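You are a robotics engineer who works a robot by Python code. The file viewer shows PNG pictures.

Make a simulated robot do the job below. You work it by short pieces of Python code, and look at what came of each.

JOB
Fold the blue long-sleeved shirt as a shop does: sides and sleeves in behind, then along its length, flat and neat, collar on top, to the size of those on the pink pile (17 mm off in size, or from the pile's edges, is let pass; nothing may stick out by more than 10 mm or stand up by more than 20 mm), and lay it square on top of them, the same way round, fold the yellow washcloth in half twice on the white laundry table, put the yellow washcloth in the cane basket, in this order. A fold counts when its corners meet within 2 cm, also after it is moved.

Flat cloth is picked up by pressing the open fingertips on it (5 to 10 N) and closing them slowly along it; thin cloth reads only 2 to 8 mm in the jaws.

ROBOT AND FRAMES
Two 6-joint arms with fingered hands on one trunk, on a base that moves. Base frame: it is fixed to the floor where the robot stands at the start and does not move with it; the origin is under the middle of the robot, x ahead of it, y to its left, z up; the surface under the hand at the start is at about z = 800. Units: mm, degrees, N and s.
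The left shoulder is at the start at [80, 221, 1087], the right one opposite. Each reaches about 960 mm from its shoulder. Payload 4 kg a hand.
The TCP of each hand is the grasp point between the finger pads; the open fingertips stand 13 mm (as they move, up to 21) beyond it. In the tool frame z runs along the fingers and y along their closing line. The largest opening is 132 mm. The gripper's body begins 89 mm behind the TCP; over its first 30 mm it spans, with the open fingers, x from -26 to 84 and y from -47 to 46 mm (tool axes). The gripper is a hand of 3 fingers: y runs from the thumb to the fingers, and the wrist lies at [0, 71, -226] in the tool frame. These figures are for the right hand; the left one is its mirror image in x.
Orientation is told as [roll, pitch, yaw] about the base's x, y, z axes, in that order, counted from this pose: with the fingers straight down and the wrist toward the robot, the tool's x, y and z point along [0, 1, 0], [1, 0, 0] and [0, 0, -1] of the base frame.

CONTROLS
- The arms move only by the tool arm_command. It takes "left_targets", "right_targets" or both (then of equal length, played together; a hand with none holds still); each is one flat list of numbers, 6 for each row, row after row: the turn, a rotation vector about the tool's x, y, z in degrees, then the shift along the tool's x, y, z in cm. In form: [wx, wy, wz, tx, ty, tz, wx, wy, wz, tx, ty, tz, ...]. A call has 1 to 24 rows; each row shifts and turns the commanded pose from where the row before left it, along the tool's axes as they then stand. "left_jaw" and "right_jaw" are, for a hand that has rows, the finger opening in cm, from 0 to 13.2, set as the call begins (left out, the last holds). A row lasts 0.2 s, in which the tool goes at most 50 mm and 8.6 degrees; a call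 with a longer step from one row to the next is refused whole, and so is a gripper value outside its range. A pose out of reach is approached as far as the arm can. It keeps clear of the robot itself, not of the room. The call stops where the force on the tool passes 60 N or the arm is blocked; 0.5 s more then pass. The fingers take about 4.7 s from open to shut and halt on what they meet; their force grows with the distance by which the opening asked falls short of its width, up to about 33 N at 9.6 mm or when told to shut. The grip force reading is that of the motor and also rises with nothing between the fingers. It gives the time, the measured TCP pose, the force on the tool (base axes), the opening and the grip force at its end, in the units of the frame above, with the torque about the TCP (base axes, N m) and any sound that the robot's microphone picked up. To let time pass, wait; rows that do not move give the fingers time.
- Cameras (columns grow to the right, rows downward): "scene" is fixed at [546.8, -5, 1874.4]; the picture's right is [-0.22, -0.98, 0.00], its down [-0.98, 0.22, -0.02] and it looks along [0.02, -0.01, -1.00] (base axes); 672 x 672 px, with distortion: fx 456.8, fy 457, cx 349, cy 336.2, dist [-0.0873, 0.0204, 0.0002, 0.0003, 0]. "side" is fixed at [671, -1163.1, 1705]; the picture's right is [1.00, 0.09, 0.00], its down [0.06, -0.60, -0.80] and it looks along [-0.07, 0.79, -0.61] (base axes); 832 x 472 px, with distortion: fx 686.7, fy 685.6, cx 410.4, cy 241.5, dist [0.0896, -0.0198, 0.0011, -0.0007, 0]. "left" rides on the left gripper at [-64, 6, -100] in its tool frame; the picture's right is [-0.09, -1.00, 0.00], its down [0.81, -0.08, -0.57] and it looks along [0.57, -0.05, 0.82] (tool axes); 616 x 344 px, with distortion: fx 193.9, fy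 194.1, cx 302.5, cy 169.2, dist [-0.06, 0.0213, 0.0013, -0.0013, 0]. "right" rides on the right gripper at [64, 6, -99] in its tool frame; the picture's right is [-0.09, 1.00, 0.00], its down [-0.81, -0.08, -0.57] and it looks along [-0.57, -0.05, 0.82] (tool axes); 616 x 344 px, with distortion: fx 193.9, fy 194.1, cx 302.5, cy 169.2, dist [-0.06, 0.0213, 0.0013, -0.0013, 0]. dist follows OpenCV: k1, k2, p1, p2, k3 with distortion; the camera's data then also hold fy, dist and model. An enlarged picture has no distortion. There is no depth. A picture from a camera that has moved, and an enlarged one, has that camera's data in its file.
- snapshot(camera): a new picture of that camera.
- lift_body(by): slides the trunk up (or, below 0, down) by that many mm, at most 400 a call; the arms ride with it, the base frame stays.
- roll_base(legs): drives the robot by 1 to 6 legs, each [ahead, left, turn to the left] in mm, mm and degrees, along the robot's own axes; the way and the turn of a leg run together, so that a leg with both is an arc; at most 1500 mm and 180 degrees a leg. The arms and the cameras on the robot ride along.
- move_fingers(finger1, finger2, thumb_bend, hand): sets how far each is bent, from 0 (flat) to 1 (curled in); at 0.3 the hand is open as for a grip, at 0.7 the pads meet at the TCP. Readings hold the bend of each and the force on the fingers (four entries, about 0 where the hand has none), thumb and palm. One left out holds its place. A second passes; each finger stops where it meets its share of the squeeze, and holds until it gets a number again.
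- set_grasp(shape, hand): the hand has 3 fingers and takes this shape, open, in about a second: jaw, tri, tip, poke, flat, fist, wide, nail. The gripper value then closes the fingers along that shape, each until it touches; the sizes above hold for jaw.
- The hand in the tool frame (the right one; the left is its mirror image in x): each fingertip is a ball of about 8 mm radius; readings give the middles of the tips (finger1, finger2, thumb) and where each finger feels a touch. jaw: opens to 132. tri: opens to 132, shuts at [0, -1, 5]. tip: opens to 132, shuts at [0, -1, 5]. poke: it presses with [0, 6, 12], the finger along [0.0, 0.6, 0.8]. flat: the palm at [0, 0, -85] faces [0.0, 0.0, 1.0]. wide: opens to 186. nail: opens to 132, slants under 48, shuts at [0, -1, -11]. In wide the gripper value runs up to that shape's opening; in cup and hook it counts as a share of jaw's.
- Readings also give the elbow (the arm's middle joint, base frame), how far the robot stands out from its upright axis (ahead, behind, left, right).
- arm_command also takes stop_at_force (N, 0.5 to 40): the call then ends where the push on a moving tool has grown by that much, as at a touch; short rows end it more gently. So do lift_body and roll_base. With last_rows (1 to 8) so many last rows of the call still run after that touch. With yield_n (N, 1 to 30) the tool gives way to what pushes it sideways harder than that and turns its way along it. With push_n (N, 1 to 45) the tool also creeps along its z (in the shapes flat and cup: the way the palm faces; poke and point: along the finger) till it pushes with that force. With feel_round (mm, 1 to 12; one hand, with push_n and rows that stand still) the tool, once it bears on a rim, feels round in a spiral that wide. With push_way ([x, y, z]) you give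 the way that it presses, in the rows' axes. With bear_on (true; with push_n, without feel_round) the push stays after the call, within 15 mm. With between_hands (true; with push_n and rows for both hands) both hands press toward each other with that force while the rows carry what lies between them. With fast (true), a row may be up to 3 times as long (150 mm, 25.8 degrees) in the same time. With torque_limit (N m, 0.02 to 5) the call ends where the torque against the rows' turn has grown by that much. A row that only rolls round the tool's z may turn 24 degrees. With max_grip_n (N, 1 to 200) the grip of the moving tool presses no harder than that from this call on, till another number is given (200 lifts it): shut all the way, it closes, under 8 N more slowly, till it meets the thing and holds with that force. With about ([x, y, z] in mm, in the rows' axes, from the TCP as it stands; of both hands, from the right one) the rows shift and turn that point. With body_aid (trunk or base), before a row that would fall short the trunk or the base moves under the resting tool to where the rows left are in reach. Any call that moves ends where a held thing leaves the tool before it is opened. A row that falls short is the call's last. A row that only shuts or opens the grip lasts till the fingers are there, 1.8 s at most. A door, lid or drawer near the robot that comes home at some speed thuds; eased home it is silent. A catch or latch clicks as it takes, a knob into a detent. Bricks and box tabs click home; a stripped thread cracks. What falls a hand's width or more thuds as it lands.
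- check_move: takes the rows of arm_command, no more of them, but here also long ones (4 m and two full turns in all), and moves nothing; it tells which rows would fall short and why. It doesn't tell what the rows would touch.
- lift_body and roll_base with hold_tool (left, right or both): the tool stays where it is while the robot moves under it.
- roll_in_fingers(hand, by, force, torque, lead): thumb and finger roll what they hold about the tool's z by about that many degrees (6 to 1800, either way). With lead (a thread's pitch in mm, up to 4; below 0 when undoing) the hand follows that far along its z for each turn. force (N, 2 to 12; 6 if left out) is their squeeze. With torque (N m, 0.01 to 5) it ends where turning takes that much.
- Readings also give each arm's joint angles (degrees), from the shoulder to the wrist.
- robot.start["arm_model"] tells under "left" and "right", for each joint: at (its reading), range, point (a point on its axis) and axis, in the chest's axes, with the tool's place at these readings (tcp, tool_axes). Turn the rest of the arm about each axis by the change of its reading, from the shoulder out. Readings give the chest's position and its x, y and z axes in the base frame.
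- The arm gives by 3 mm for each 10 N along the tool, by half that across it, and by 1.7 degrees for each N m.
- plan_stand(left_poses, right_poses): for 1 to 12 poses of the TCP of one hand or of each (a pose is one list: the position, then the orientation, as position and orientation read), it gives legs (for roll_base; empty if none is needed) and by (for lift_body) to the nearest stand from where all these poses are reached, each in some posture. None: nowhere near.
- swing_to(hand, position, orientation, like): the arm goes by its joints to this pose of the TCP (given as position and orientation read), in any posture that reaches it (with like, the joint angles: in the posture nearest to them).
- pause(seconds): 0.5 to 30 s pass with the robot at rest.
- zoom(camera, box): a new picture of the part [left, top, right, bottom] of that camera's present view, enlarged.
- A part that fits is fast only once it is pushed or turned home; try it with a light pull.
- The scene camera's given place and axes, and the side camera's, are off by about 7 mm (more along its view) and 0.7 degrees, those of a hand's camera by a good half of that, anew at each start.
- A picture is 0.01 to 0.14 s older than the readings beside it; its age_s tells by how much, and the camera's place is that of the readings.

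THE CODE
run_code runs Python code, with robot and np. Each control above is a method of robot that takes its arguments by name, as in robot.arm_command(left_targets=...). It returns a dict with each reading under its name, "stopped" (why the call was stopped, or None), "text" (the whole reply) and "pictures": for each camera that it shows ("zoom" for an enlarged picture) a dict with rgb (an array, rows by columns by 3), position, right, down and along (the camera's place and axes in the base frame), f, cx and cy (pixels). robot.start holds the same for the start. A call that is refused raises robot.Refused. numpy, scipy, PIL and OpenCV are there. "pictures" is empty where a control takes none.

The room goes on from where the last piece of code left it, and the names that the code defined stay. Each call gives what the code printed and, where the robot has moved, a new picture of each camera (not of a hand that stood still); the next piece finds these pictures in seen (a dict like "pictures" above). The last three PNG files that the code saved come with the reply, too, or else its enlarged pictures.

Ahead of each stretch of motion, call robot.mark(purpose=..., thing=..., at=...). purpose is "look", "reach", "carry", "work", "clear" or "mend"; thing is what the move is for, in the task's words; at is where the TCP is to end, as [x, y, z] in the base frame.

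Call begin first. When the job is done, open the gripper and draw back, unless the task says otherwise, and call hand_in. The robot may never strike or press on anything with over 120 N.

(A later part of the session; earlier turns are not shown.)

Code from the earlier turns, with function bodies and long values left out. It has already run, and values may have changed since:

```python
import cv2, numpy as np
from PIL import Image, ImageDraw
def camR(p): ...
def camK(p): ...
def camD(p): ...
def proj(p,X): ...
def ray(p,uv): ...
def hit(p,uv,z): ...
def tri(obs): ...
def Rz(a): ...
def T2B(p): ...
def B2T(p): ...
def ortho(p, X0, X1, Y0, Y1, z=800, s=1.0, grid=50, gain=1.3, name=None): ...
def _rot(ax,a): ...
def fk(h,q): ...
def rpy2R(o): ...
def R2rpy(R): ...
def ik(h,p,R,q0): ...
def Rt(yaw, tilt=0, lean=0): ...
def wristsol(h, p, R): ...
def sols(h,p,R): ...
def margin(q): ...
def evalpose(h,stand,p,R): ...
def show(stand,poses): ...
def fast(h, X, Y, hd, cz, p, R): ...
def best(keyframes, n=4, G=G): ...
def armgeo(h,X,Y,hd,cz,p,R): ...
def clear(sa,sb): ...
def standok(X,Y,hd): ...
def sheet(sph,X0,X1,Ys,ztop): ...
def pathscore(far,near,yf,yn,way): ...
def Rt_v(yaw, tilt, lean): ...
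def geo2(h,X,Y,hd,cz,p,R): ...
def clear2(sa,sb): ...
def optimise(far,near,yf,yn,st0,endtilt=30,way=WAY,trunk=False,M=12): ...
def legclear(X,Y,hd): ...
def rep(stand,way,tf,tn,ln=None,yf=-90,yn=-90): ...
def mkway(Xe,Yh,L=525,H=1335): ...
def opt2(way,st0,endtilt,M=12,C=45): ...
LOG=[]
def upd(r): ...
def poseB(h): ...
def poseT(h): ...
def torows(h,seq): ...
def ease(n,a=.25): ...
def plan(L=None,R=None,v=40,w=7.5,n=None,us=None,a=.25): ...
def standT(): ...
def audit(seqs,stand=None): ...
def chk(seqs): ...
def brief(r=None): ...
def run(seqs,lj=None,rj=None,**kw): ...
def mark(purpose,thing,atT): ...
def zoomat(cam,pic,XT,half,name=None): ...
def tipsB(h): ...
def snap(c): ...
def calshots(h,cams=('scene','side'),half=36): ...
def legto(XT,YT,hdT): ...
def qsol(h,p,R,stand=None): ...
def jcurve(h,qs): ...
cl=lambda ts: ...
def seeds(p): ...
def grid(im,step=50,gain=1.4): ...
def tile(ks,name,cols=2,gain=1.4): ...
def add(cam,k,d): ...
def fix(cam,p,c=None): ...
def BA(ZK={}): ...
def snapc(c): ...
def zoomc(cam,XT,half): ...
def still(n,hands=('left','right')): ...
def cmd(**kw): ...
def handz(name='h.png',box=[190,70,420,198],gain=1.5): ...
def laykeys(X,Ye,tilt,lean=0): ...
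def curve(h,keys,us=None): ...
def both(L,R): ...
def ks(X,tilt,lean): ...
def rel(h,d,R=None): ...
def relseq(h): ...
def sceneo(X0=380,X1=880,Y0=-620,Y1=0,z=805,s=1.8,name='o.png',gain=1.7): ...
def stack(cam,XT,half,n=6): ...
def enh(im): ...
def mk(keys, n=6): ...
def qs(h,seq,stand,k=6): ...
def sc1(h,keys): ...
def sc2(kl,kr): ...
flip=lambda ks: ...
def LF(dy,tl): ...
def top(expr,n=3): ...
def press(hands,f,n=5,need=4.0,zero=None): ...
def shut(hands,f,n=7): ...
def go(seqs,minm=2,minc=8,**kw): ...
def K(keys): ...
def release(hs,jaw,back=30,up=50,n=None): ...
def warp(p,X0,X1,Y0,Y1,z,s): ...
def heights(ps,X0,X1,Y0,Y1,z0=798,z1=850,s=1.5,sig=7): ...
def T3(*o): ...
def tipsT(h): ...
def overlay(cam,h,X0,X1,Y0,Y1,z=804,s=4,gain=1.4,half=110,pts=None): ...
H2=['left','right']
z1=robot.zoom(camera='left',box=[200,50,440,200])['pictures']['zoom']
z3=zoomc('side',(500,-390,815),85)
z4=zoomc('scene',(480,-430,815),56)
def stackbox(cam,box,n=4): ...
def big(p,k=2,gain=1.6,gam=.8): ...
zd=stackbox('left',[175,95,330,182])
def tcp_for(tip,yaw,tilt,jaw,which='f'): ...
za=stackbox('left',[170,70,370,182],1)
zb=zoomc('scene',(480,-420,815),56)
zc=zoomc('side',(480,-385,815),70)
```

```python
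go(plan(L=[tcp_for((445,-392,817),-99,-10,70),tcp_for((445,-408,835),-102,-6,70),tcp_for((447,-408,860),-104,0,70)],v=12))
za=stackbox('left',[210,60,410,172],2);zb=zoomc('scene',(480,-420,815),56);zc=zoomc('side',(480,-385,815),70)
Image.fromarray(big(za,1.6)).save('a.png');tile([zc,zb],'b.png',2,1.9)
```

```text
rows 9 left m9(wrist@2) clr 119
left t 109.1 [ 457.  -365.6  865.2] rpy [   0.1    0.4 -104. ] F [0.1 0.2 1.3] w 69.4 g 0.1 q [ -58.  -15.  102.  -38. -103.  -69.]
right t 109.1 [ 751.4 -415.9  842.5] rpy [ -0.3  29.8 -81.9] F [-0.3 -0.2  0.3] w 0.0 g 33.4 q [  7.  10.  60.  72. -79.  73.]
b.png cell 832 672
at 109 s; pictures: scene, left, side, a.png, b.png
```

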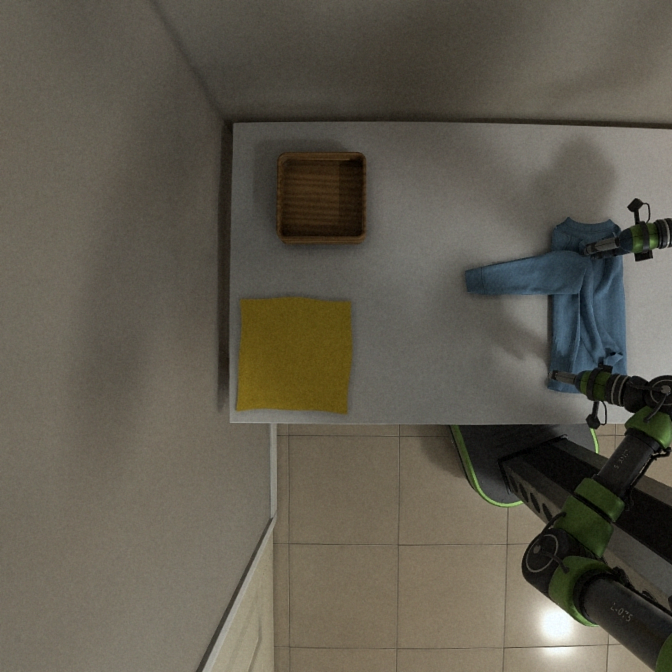

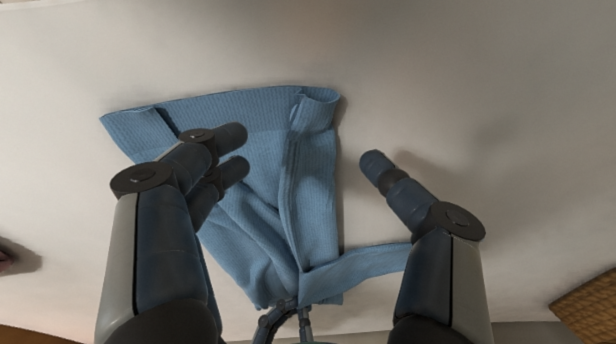

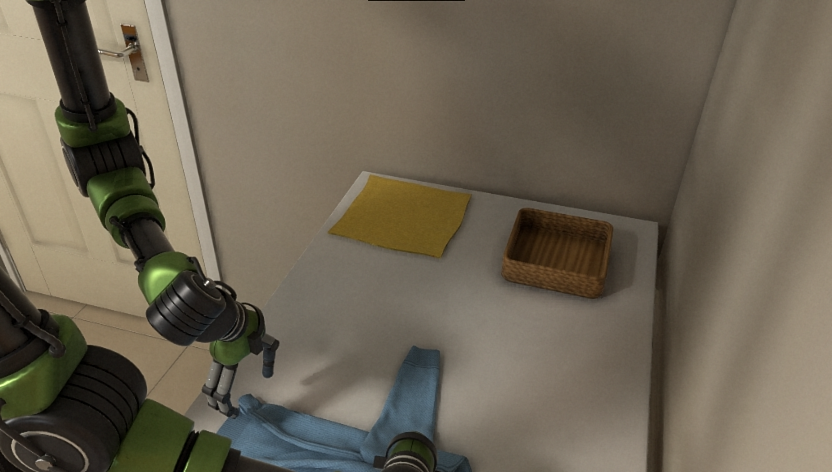

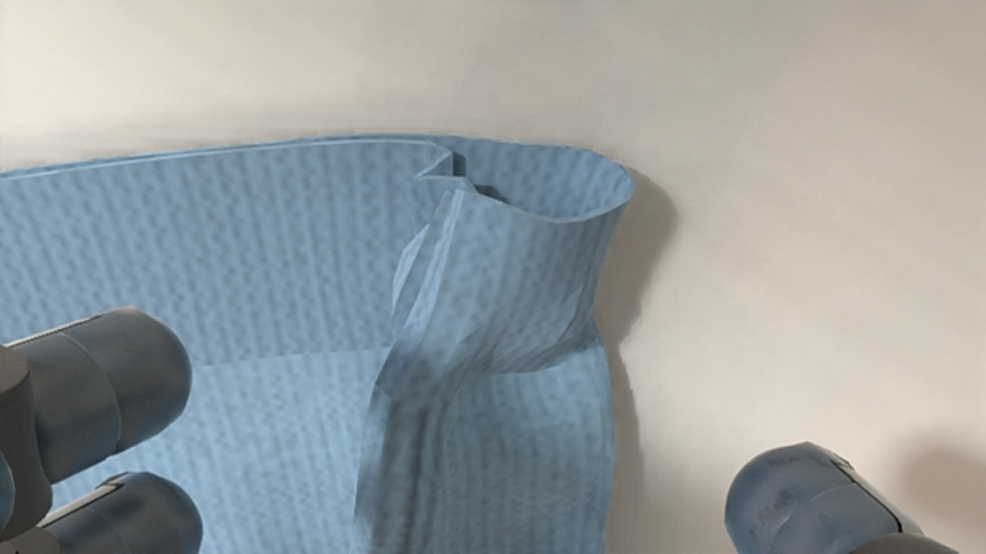

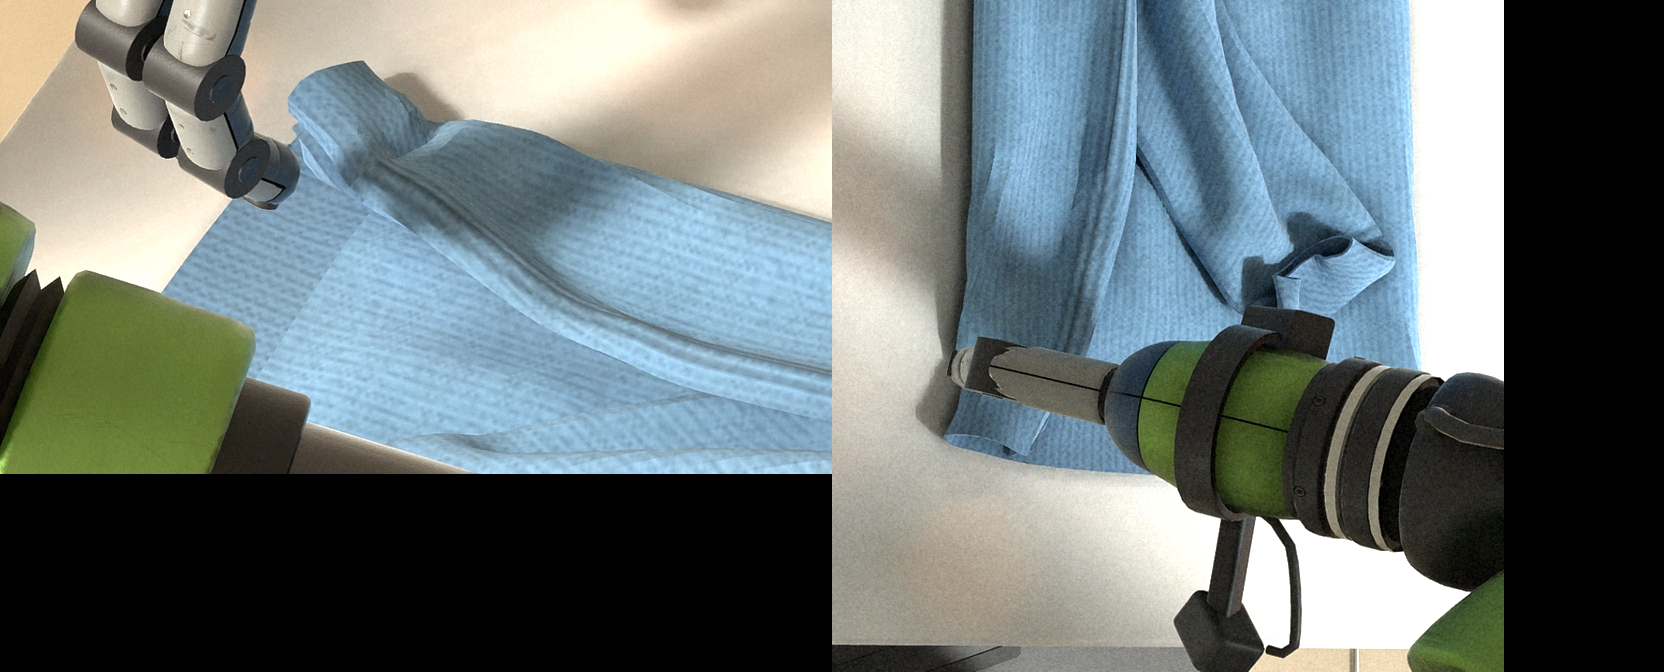

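```python
k=1.6
print('outer',T3((zb,(113,440)),(za,(633/k,183/k))))
print('seam',T3((zb,(194,455)),(za,(460/k,191/k))),T3((zc,(288,103)),(za,(460/k,191/k))))
print('top',T3((zc,(315,72)),(za,(560/k,219/k))))
l=snapc('left')
A=sceneo(390,860,-560,-290,z=806,s=2,name=None);B=ortho(l,390,860,-560,-290,z=806,s=2,gain=1.4);C=ortho(snapc('side'),390,860,-560,-290,z=806,s=2,gain=1.8)
Image.fromarray(np.hstack([A,B,C])).save('o.png')
```

```text
outer (array([ 434.9, -332.3,  813.4]), np.float64(0.7))
seam (array([ 429.8, -359.5,  825.4]), np.float64(0.2)) (array([ 430. , -360. ,  821.7]), np.float64(0.8))
top (array([ 434. , -347.8,  824.5]), np.float64(3.1))
at 109 s; pictures: o.png
```

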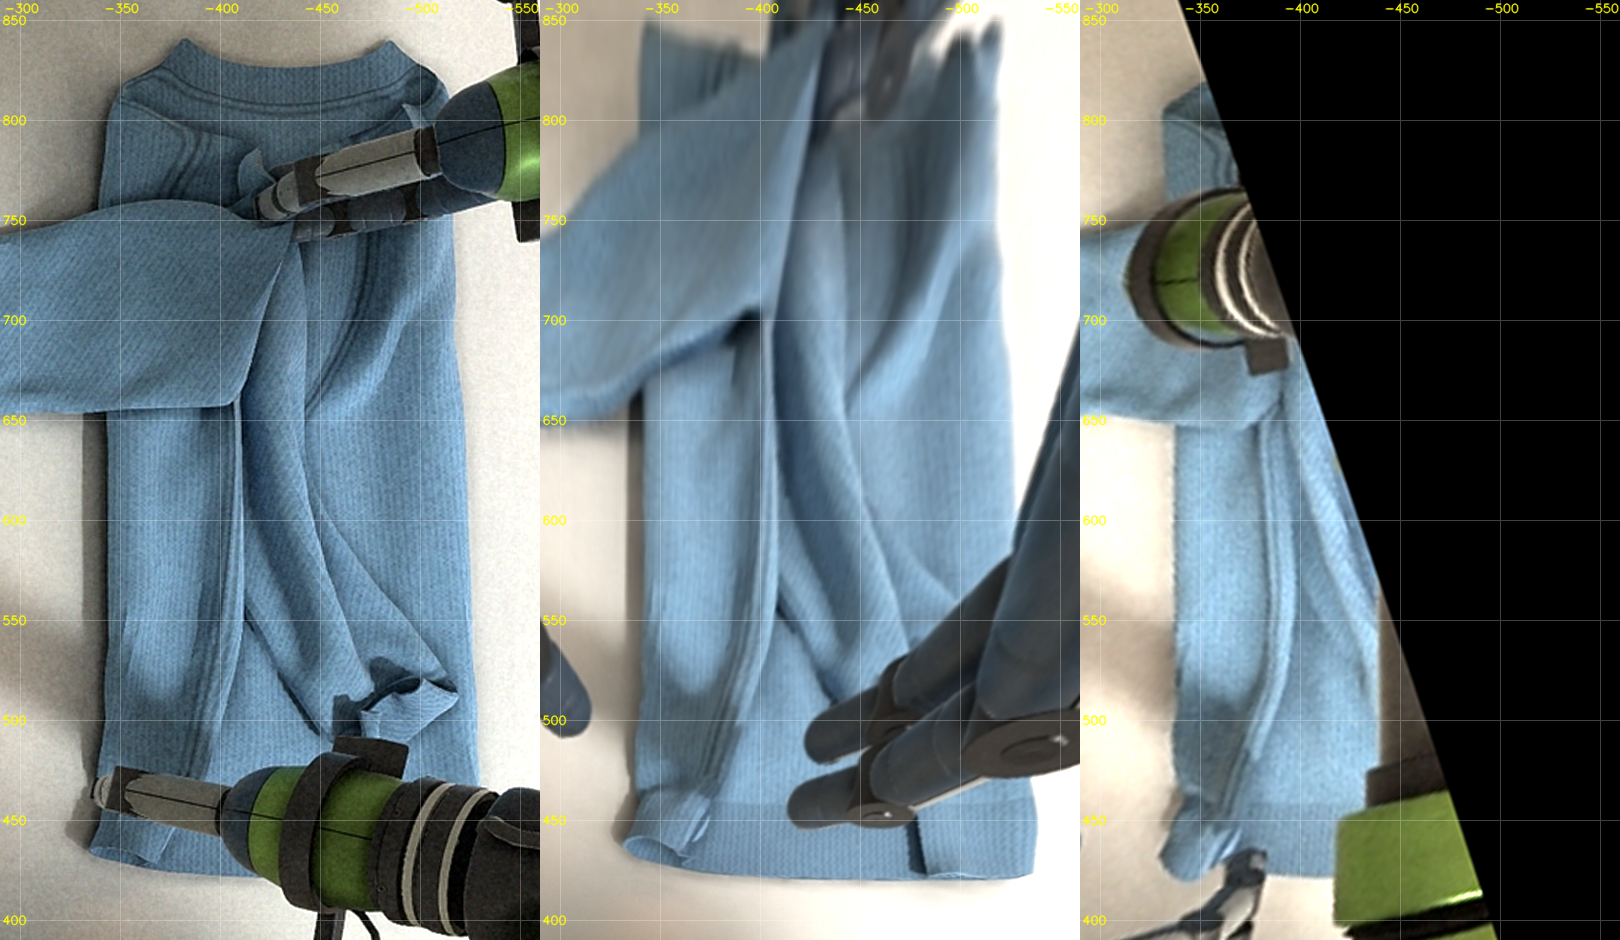

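```python
mark('mend','blue shirt hem',(448,-350,817))
a=tcp_for((446,-392,840),-98,-2,26);b=tcp_for((446,-392,815),-97,-2,26)
go(plan(L=[a,b],n=9),lj=26)
press(['left'],7,n=4);print(tipsT('left'))
z0=stackbox('left',[210,80,410,192],1)
def spread(h,j0,j1,f,sign=-1):
    n=int(np.ceil((j1-j0)/28/.2));d=(j1-j0)/2/n/10
    return cmd(**{h+'_targets':[0,0,0,0,sign*d,0]*n+[0.]*6,h+'_jaw':j1/10},push_n=f)
spread('left',26,66,7);print(tipsT('left'))
za=stackbox('left',[210,80,410,192],1);zc=zoomc('side',(480,-365,815),70)
tile([z0,za],'a.png',2,1.7);tile([zc],'b.png',1,1.9)
```

```text
rows 9 left m10(wrist@3) clr 125
left t 111.5 [ 448.4 -372.4  821.2] rpy [ -0.1   1.8 -96.8] F [0.5 0.3 2.2] w 26.6 g 0.1 q [ -60.  -12.   92.  -35. -103.  -58.]
right t 111.5 [ 751.4 -415.9  842.5] rpy [ -0.3  29.8 -81.9] F [-0.1 -0.2  0.1] w 0.0 g 33.3 q [  7.  10.  60.  72. -79.  73.]
left t 114.1 [ 448.6 -372.3  816.6] rpy [ -0.1   1.7 -96.9] F [-0.2  1.   6.2] w 26.2 g 0.1 q [ -60.  -12.   91.  -35. -102.  -57.]
right t 114.1 [ 751.2 -415.9  842.5] rpy [ -0.3  29.8 -81.9] F [-0.3 -0.4  0.4] w 0.0 g 32.7 q [  7.  10.  60.  72. -79.  73.]
[[ 434.1 -391.7  811.6]
 [ 458.1 -393.3  811.6]
 [ 451.3 -350.5  813.7]]
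left t 116.6 [ 451.5 -352.4  817.3] rpy [  0.    1.4 -96.9] F [-0.   0.1  7.2] w 62.7 g 0.0 q [ -56.  -14.   93.  -36. -100.  -60.]
right t 116.6 [ 751.3 -415.9  842.5] rpy [ -0.3  29.8 -81.9] F [-0.3 -0.2  0.2] w 0.0 g 32.8 q [  7.  10.  60.  72. -79.  73.]
[[ 435.1 -389.9  810.4]
 [ 458.8 -392.2  810.4]
 [ 456.7 -311.3  814.7]]
a.png cell 616 346
b.png cell 832 474
at 117 s; pictures: scene, left, side, a.png, b.png
```

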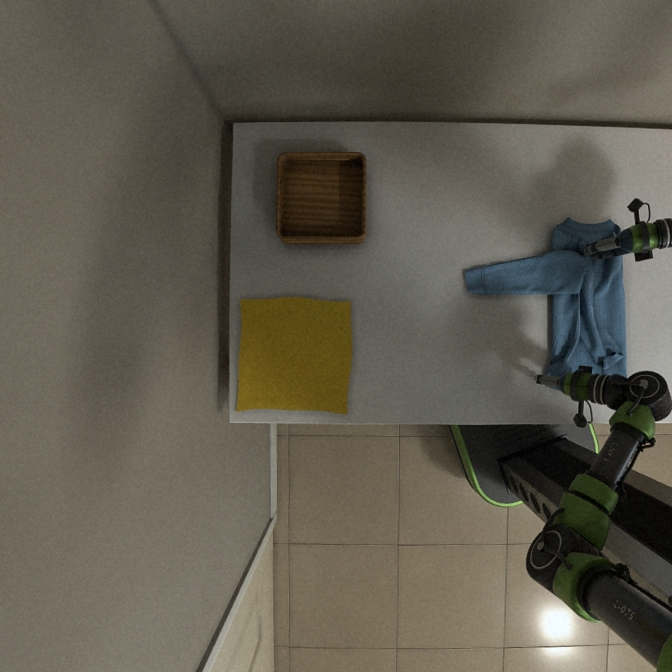

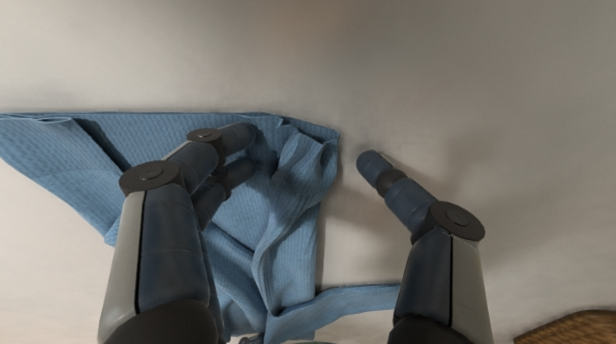

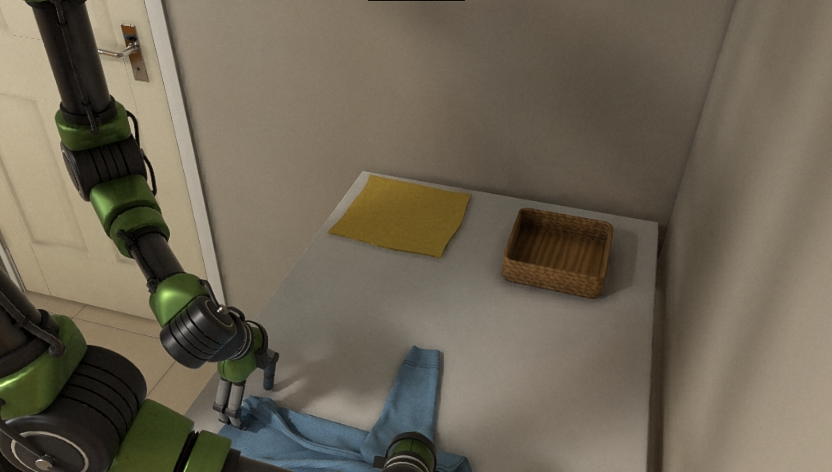

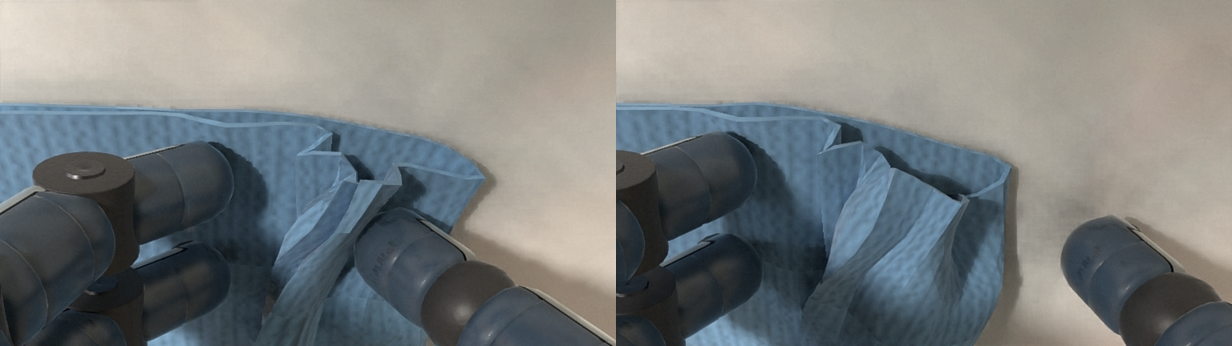

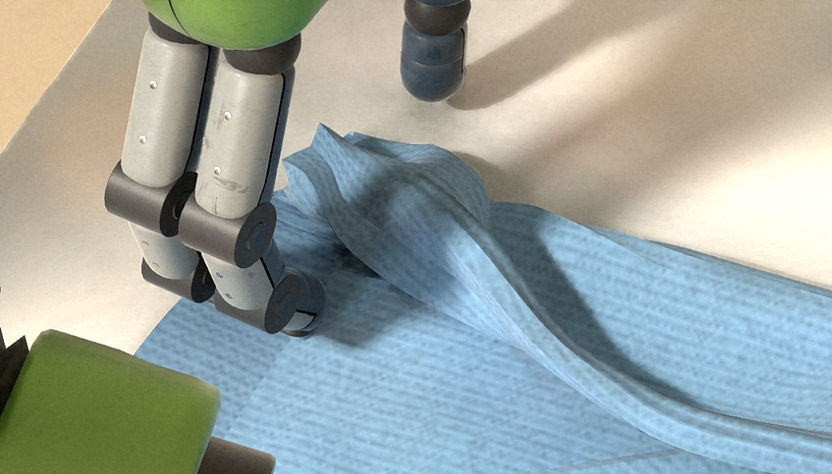

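```python
p0=poseT('left')[0]
go(plan(L=[(p0+[0,-4,26],Rt(-97,-1)),tcp_for((446,-394,846),-96,0,10)],n=6))
go(plan(L=[tcp_for((446,-394,843),-96,1,10),tcp_for((446,-394,835),-96,1,10),tcp_for((446,-393,816),-96,1,10)],n=13,us=[.6,.75,1],a=.1),lj=10)
press(['left'],8,n=4);print(tipsT('left'))
z0=stackbox('left',[210,80,410,192],1)
spread('left',10,72,8);print(tipsT('left'))
za=stackbox('left',[210,80,410,192],1);zc=zoomc('side',(480,-365,815),70)
tile([z0,za],'a.png',2,1.7);tile([zc],'b.png',1,1.9)
```

```text
rows 6 left m8(wrist@5) clr 120
left t 118.3 [ 446.6 -380.8  848.7] rpy [  0.1   0.5 -95.9] F [0.5 0.9 1.5] w 64.6 g 0.0 q [ -61.  -13.   98.  -34. -107.  -59.]
right t 118.3 [ 751.4 -415.9  842.6] rpy [ -0.3  29.8 -81.9] F [-0.3 -0.3  0.4] w 0.0 g 33.1 q [  7.  10.  60.  72. -79.  73.]
rows 13 left m8(wrist@0) clr 120
left t 121.3 [ 447.8 -380.2  821. ] rpy [  0.   -1.1 -95.9] F [0.9 0.5 1.7] w 9.0 g 0.1 q [ -60.  -13.   93.  -32. -102.  -57.]
right t 121.3 [ 751.3 -415.9  842.5] rpy [ -0.3  29.8 -81.9] F [-0.2 -0.1  0.3] w 0.0 g 33.0 q [  7.  10.  60.  72. -79.  73.]
left t 123.5 [ 447.9 -380.5  817.7] rpy [  0.   -0.9 -95.9] F [0.5 0.6 8.5] w 10.9 g 0.1 q [ -60.  -12.   92.  -32. -102.  -57.]
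right t 123.5 [ 751.2 -415.9  842.5] rpy [ -0.3  29.8 -81.9] F [ 0.1 -0.3  0.3] w 0.0 g 33.7 q [  7.  10.  60.  72. -79.  73.]
[[ 434.3 -392.5  813.5]
 [ 458.6 -394.1  813.1]
 [ 448.9 -366.7  813.1]]
left t 126.5 [ 451.9 -350.2  815.5] rpy [  0.1  -1.  -95.9] F [ 1.1 -1.1  8.7] w 29.8 g 0.5 q [-54. -15.  94. -34. -98. -61.]
right t 126.5 [ 751.3 -416.1  842.6] rpy [ -0.3  29.9 -81.9] F [-0.1 -0.2  0.2] w 0.0 g 32.8 q [  7.  10.  60.  72. -79.  73.]
[[ 438.1 -366.4  812.1]
 [ 462.8 -370.6  811.7]
 [ 454.5 -325.3  812.7]]
a.png cell 616 346
b.png cell 832 474
at 127 s; pictures: scene, left, side, a.png, b.png
```

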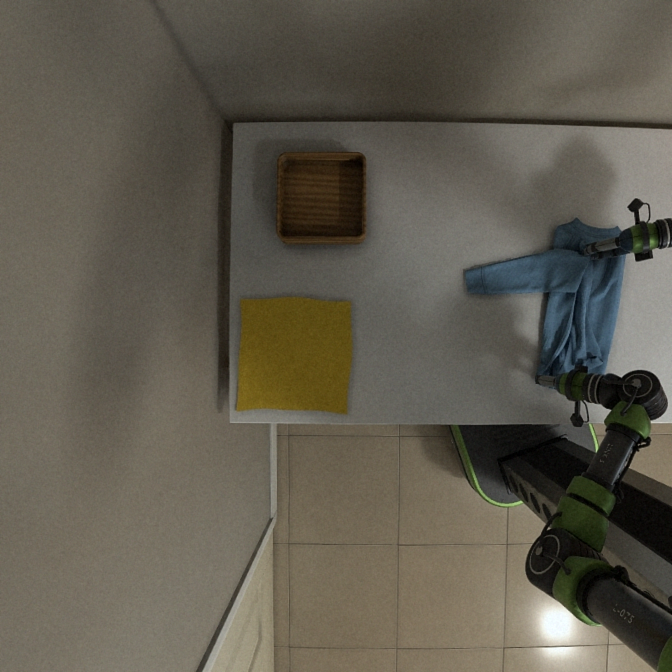

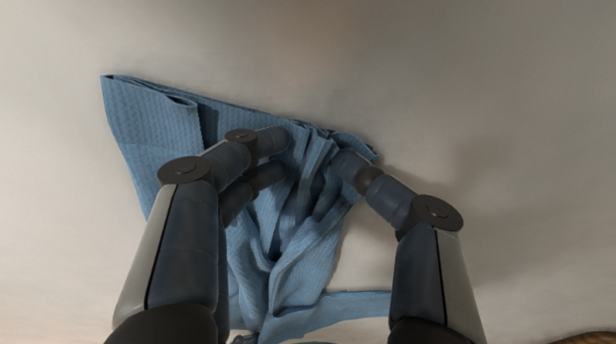

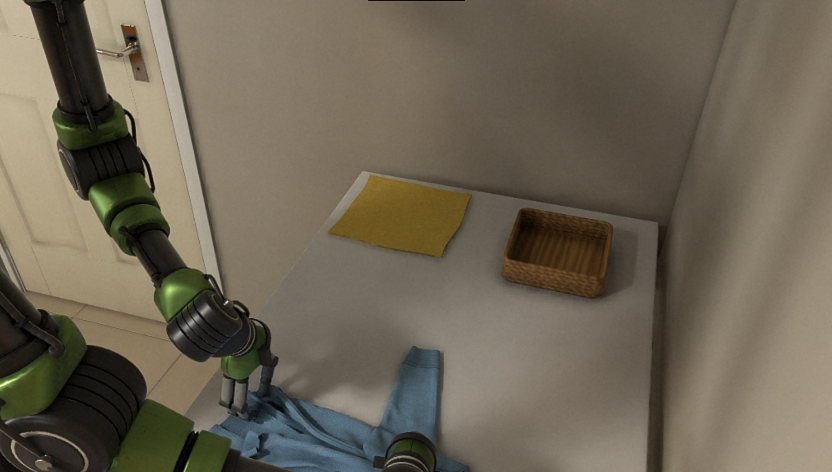

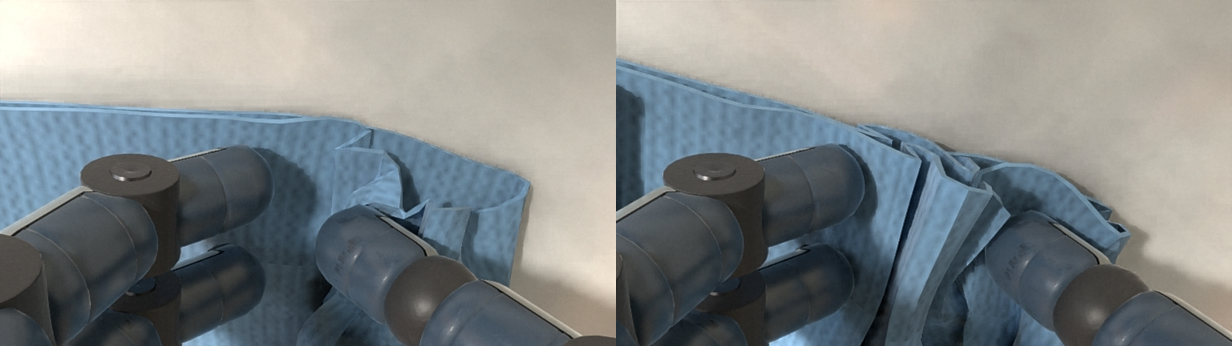

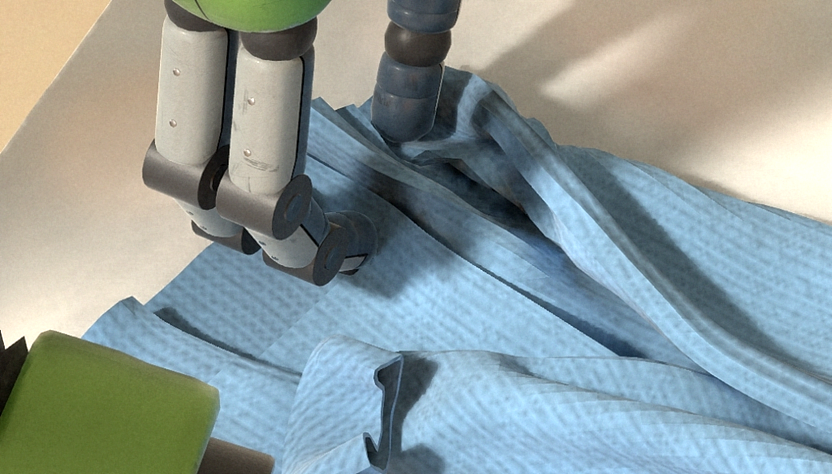

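```python
print(LOG[-1]['text'][:900])
sceneo(370,880,-600,-100,s=1.9)
tile([robot.zoom(camera='left',box=[60,40,460,264])['pictures']['zoom'],robot.zoom(camera='right',box=[110,0,600,275])['pictures']['zoom']],'a.png',2,1.6)
```

```text
time_s: 126.5
left_position: [360.0, -444.1, 815.5]
left_orientation: [0.1, -1.0, -109.1]
left_wrist_force: [0.8, -1.3, 8.7]
left_moment: [-0.07, 0.11, 0.08]
left_gripper_width: 29.8
left_grip_force: 0.5
left_shape: jaw
left_bend: [0.64, 0.64, 0.59]
left_finger forces: [0.0, 0.0, 0.0, 0.0, 0.0, 0.0]
left_fingertips: [[-12.1, 17.5, 3.7], [12.9, 19.1, 4.2], [0.0, -25.0, 2.4]]
left_joint angles: [-54.1, -14.7, 0.0, 93.6, -34.2, -97.8, -61.0]
left_elbow: [112.0, -266.0, 1146.0]
right_position: [636.4, -576.7, 842.6]
right_orientation: [-0.3, 29.9, -95.1]
right_wrist_force: [-0.2, -0.2, 0.2]
right_moment: [0.0, 0.0, -0.05]
right_gripper_width: 0.0
right_grip_force: 32.8
right_shape: jaw
right_bend: [0.7, 0.7, 0.7]
right_finger forces: [0.1, 0.0, 0.0, 0.0, 0.1, 0.0]
right_fingertips: [[11.5, 7.4, 5.9], [-12.2, 8.3, 5.0], [-0.2, -3.9, 3.1]]
right_joint angles: [7.4, 10.5, 0.0, 59.5, 72.3, -79.1
a.png cell 616 346
at 127 s; pictures: o.png, a.png
```

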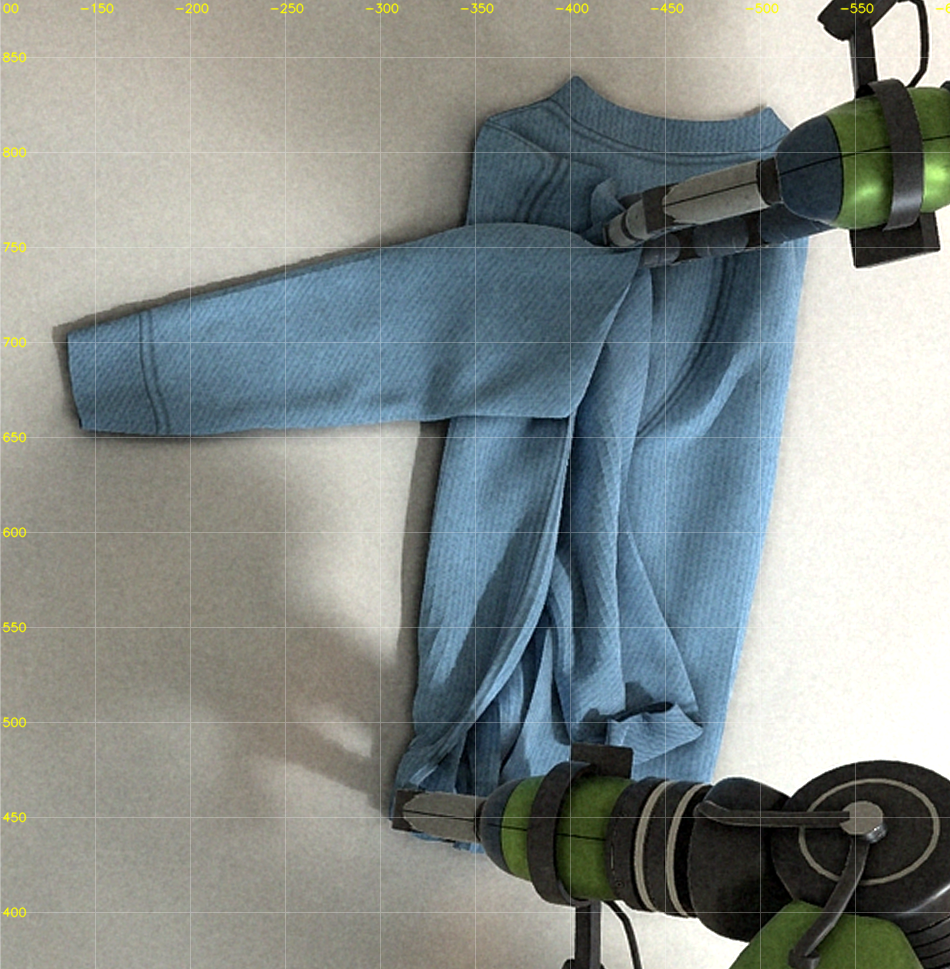

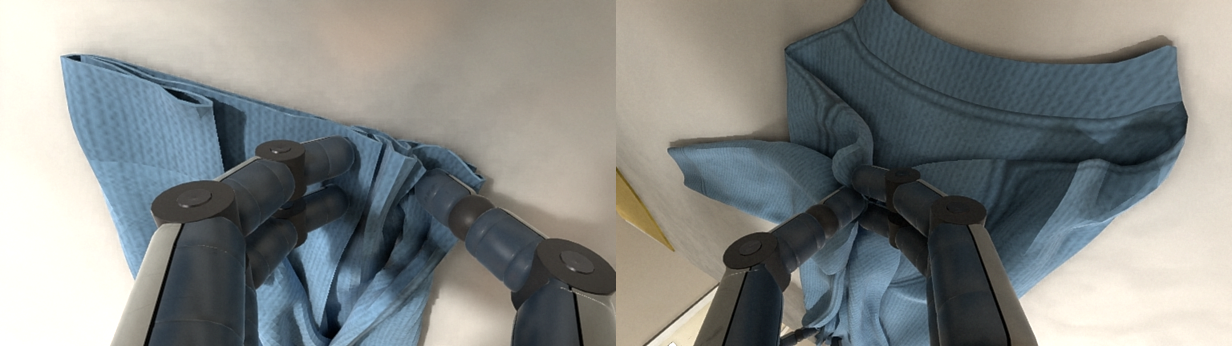

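```python
p0,R_=poseT('left')
sq={'left':[(p0+[0,0,z],R_) for z in(1,1.5,2,2.5,3,3.5,4,5,8,15,25,36,44,47)]}
go(sq,lj=72)
sceneo(370,880,-600,-100,s=1.9)
za=stackbox('left',[120,50,420,218],1);zc=zoomc('side',(480,-365,815),80)
Image.fromarray(big(za,1.6)).save('a.png');tile([zc],'b.png',1,1.9)
```

```text
rows 14 left m11(wrist@13) clr 148
left t 130.3 [ 450.7 -348.8  859.3] rpy [  0.   -1.1 -95.9] F [0.6 0.  1.5] w 70.7 g 0.0 q [ -54.  -16.  103.  -35. -104.  -65.]
right t 130.3 [ 751.4 -415.8  842.5] rpy [ -0.3  29.8 -81.9] F [-0.3 -0.2  0.5] w 0.0 g 33.5 q [  7.  10.  60.  72. -79.  73.]
b.png cell 832 474
at 131 s; pictures: scene, left, side, o.png, a.png, b.png
```

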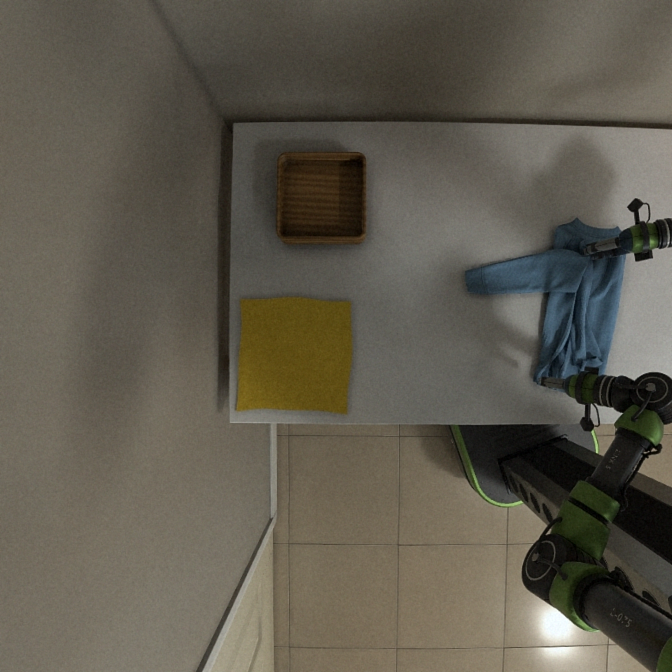

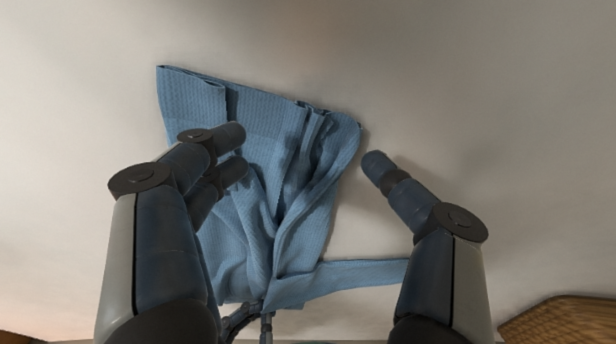

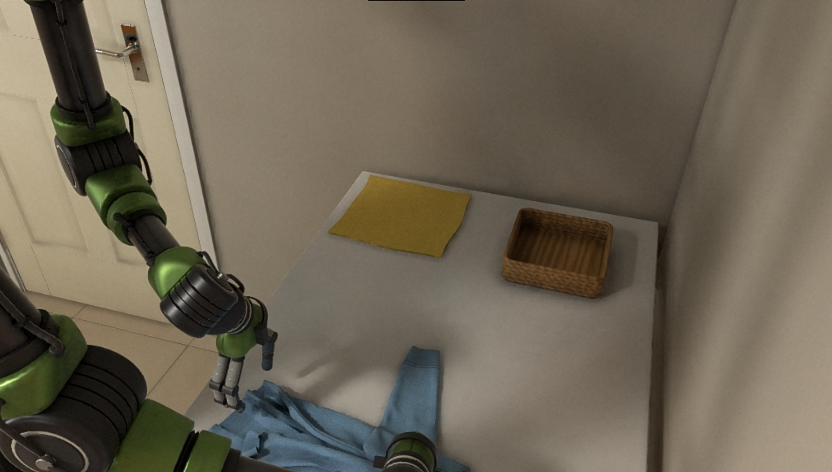

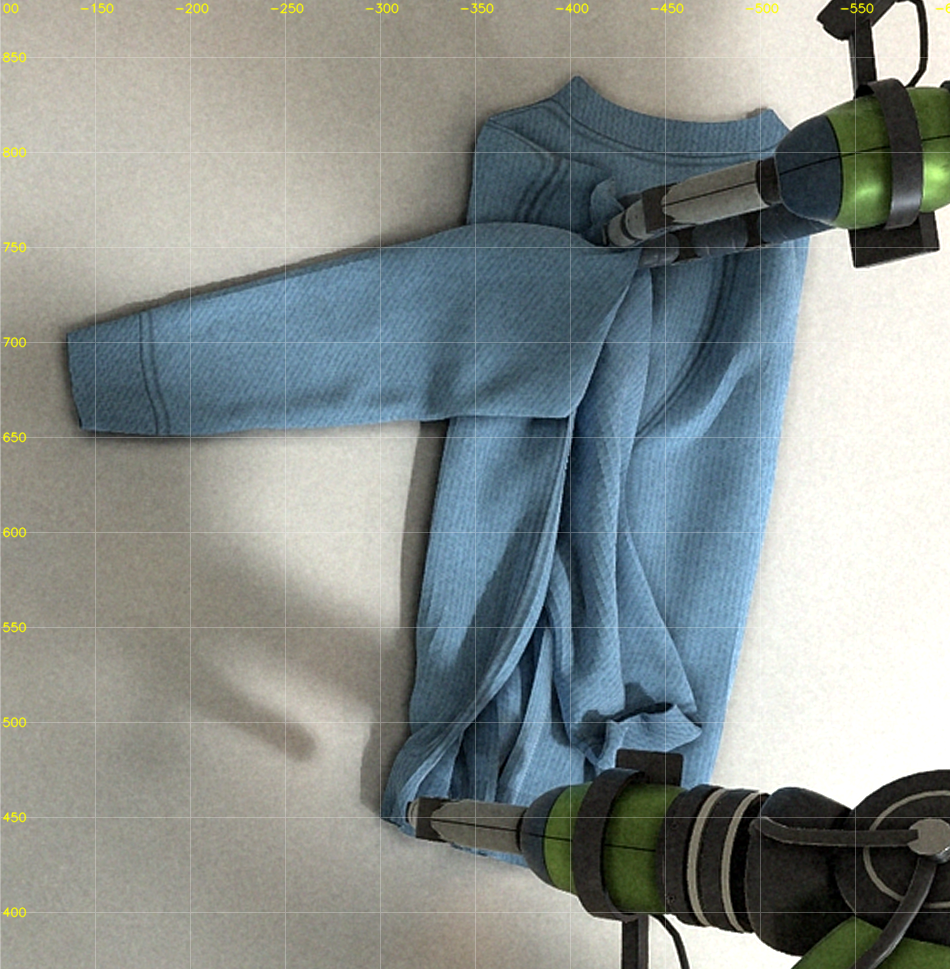

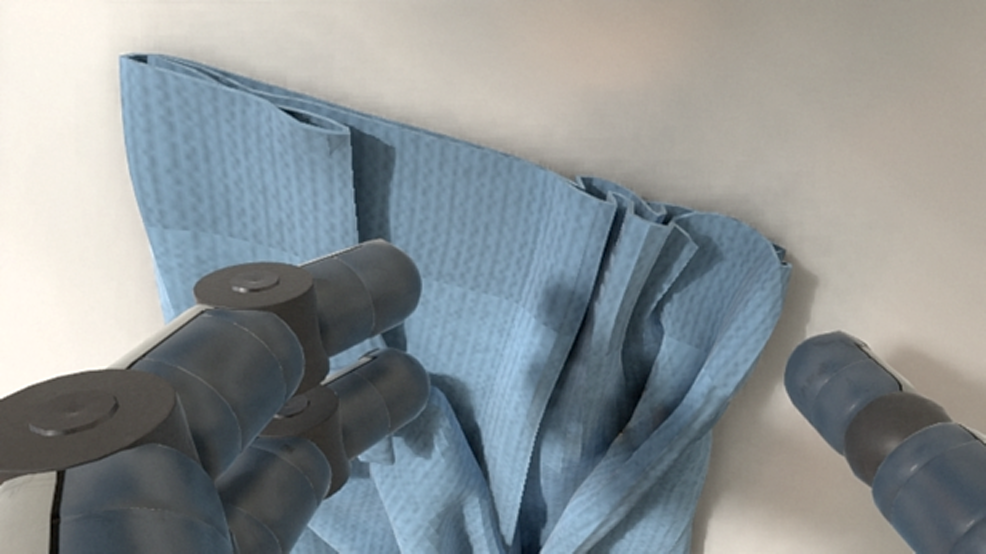

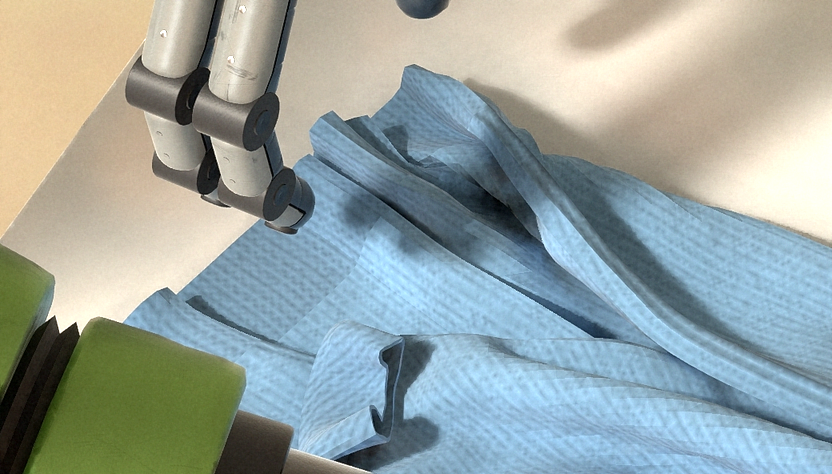

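```python
l=snapc('left');k=1.6
A=ortho(stackbox('left',[100,40,440,230],1),390,560,-500,-280,z=806,s=3.5,grid=20,gain=1.5)
Image.fromarray(A).save('o.png')
print('corner top',T3((zc,(412,66)),(za,(775/k,245/k))),T3((zc,(412,66)),(za,(735/k,215/k))))
st=standT()
def Rrot(yaw,tilt,lean): return Rt(yaw,tilt,lean)
res=[]
for yr in range(-180,-39,10):
  for tr in(-30,-15,0,15):
    for lr in(-20,-10,0,10,20):
        P=np.array([[432,-440,818.]]);mr,sr=geo2('right',*st,P,Rt(yr,tr,lr)[None])
        cl=[]
        for p,y,t in(((450,-318,817),-100,0),((462,-225,817),-100,0),((455,-335,825),-105,-12)):
            ml,sl=geo2('left',*st,np.array([p],float),Rt(y,t)[None]);cl.append(clear2(sl,sr)[0])
        res.append((min(mr.min(),min(cl)/2),yr,tr,lr,mr.min().round(),mr.argmin(),np.round(cl)))
res.sort(key=lambda r:-r[0])
for r in res[:8]: print(r)
print([r for r in res if r[3]==0][:4])
```

```text
corner top (array([ 445. , -304.2,  814.1]), np.float64(2.0)) (array([ 442. , -309.4,  812.6]), np.float64(8.1))
(np.float64(16.464234809385168), -40, -30, 20, np.float64(19.0), np.int64(7), array([ 67., 134.,  33.]))
(np.float64(14.37077188654333), -90, -30, -20, np.float64(18.0), np.int64(7), array([ 70., 140.,  29.]))
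(np.float64(13.004009436604143), -80, -30, -20, np.float64(29.0), np.int64(7), array([ 65., 134.,  26.]))
(np.float64(11.956711203262152), -50, -30, 10, np.float64(21.0), np.int64(7), array([ 67., 137.,  24.]))
(np.float64(11.408785720117763), -70, -30, -20, np.float64(27.0), np.int64(5), array([ 59., 128.,  23.]))
(np.float64(11.149283909997258), -80, -30, -10, np.float64(17.0), np.int64(7), array([ 65., 135.,  22.]))
(np.float64(11.055033360025183), -60, -30, 10, np.float64(11.0), np.int64(7), array([ 69., 140.,  25.]))
(np.float64(11.029400538312728), -40, -30, 10, np.float64(24.0), np.int64(5), array([ 62., 128.,  22.]))
[(np.float64(10.545101381593518), -70, -30, 0, np.float64(14.0), np.int64(7), array([ 65., 135.,  21.])), (np.float64(9.649270258608325), -60, -30, 0, np.float64(24.0), np.int64(7), array([ 62., 132.,  19.])), (np.float64(8.501664242351332), -50, -30, 0, np.float64(26.0), np.int64(5), array([ 58., 128.,  17.])), (np.float64(7.597670550077282), -140, -30, 0, np.float64(8.0), np.int64(0), array([ 60., 130.,  18.]))]
at 134 s; pictures: o.png
```

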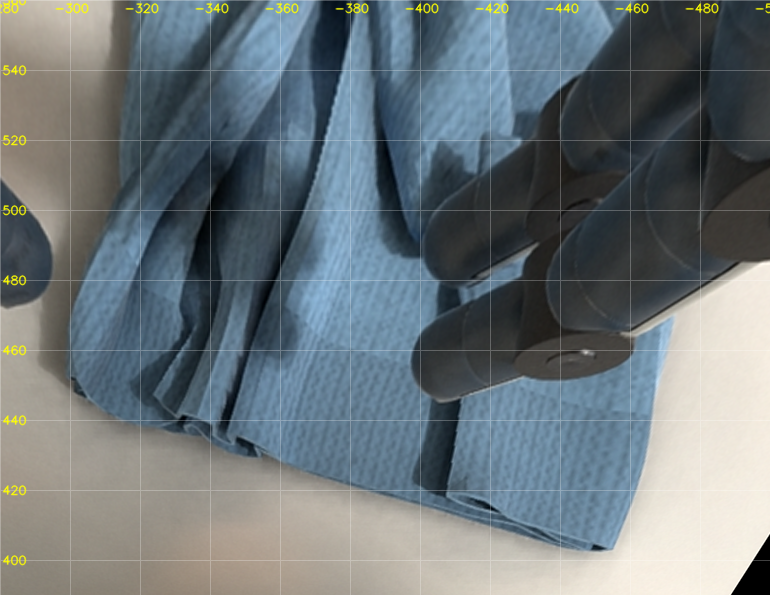

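```python
mark('mend','blue shirt hem',(432,-437,820))
p0,R_=poseT('right')
sq={'right':[(p0+np.array(d),R_) for d in[(0,-1,1),(0,-3,3),(1,-6,6),(2,-12,10),(3,-19,18),(3,-24,30),(0,-26,40)]]}
go(sq,rj=22)
pinR=tcp_for((432,-438,819),-68,-30,22);print(pinR[0])
sq=plan(R=[((620,-445,895),Rt(-76,-30)),(pinR[0]+[12,0,32],pinR[1]),pinR],L=[tcp_for((455,-365,856),-99,-3,70),tcp_for((456,-345,845),-103,-8,70),tcp_for((458,-335,835),-104,-9,70)],v=35,us=[.4,.85,1])
go(sq)
sceneo(370,880,-600,-100,s=1.9)
tile([robot.zoom(camera=h,box=[100,40,500,264])['pictures']['zoom'] for h in H2],'a.png',2,1.6)
```

```text
rows 7 right m30(wrist@6) clr 150
left t 135.5 [ 450.6 -348.9  859.9] rpy [  0.   -1.1 -95.9] F [0.6 0.2 1.4] w 71.0 g 0.1 q [ -54.  -16.  103.  -35. -104.  -65.]
right t 135.5 [ 750.8 -442.7  882.4] rpy [ -0.3  29.8 -81.9] F [ 0.3  0.2 -0.3] w 24.0 g 0.1 q [ 11.   7.  72.  70. -85.  80.]
[ 426.8 -425.1  832.8]
rows 20 left m11(wrist@0) right m18(axis@19) clr 30
left t 139.8 [ 467.9 -294.6  846.4] rpy [   0.     8.8 -104. ] F [0.5 0.6 1.7] w 71.0 g 0.0 q [-50. -17.  98. -47. -96. -73.]
right t 139.8 [ 426.9 -423.8  833.1] rpy [  0.3  30.  -68.1] F [ 0.2 -0.3  1. ] w 24.0 g 0.1 q [-18. -28.  94.  78. -67.  71.]
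a.png cell 616 346
at 140 s; pictures: scene, right, left, side, o.png, a.png
```

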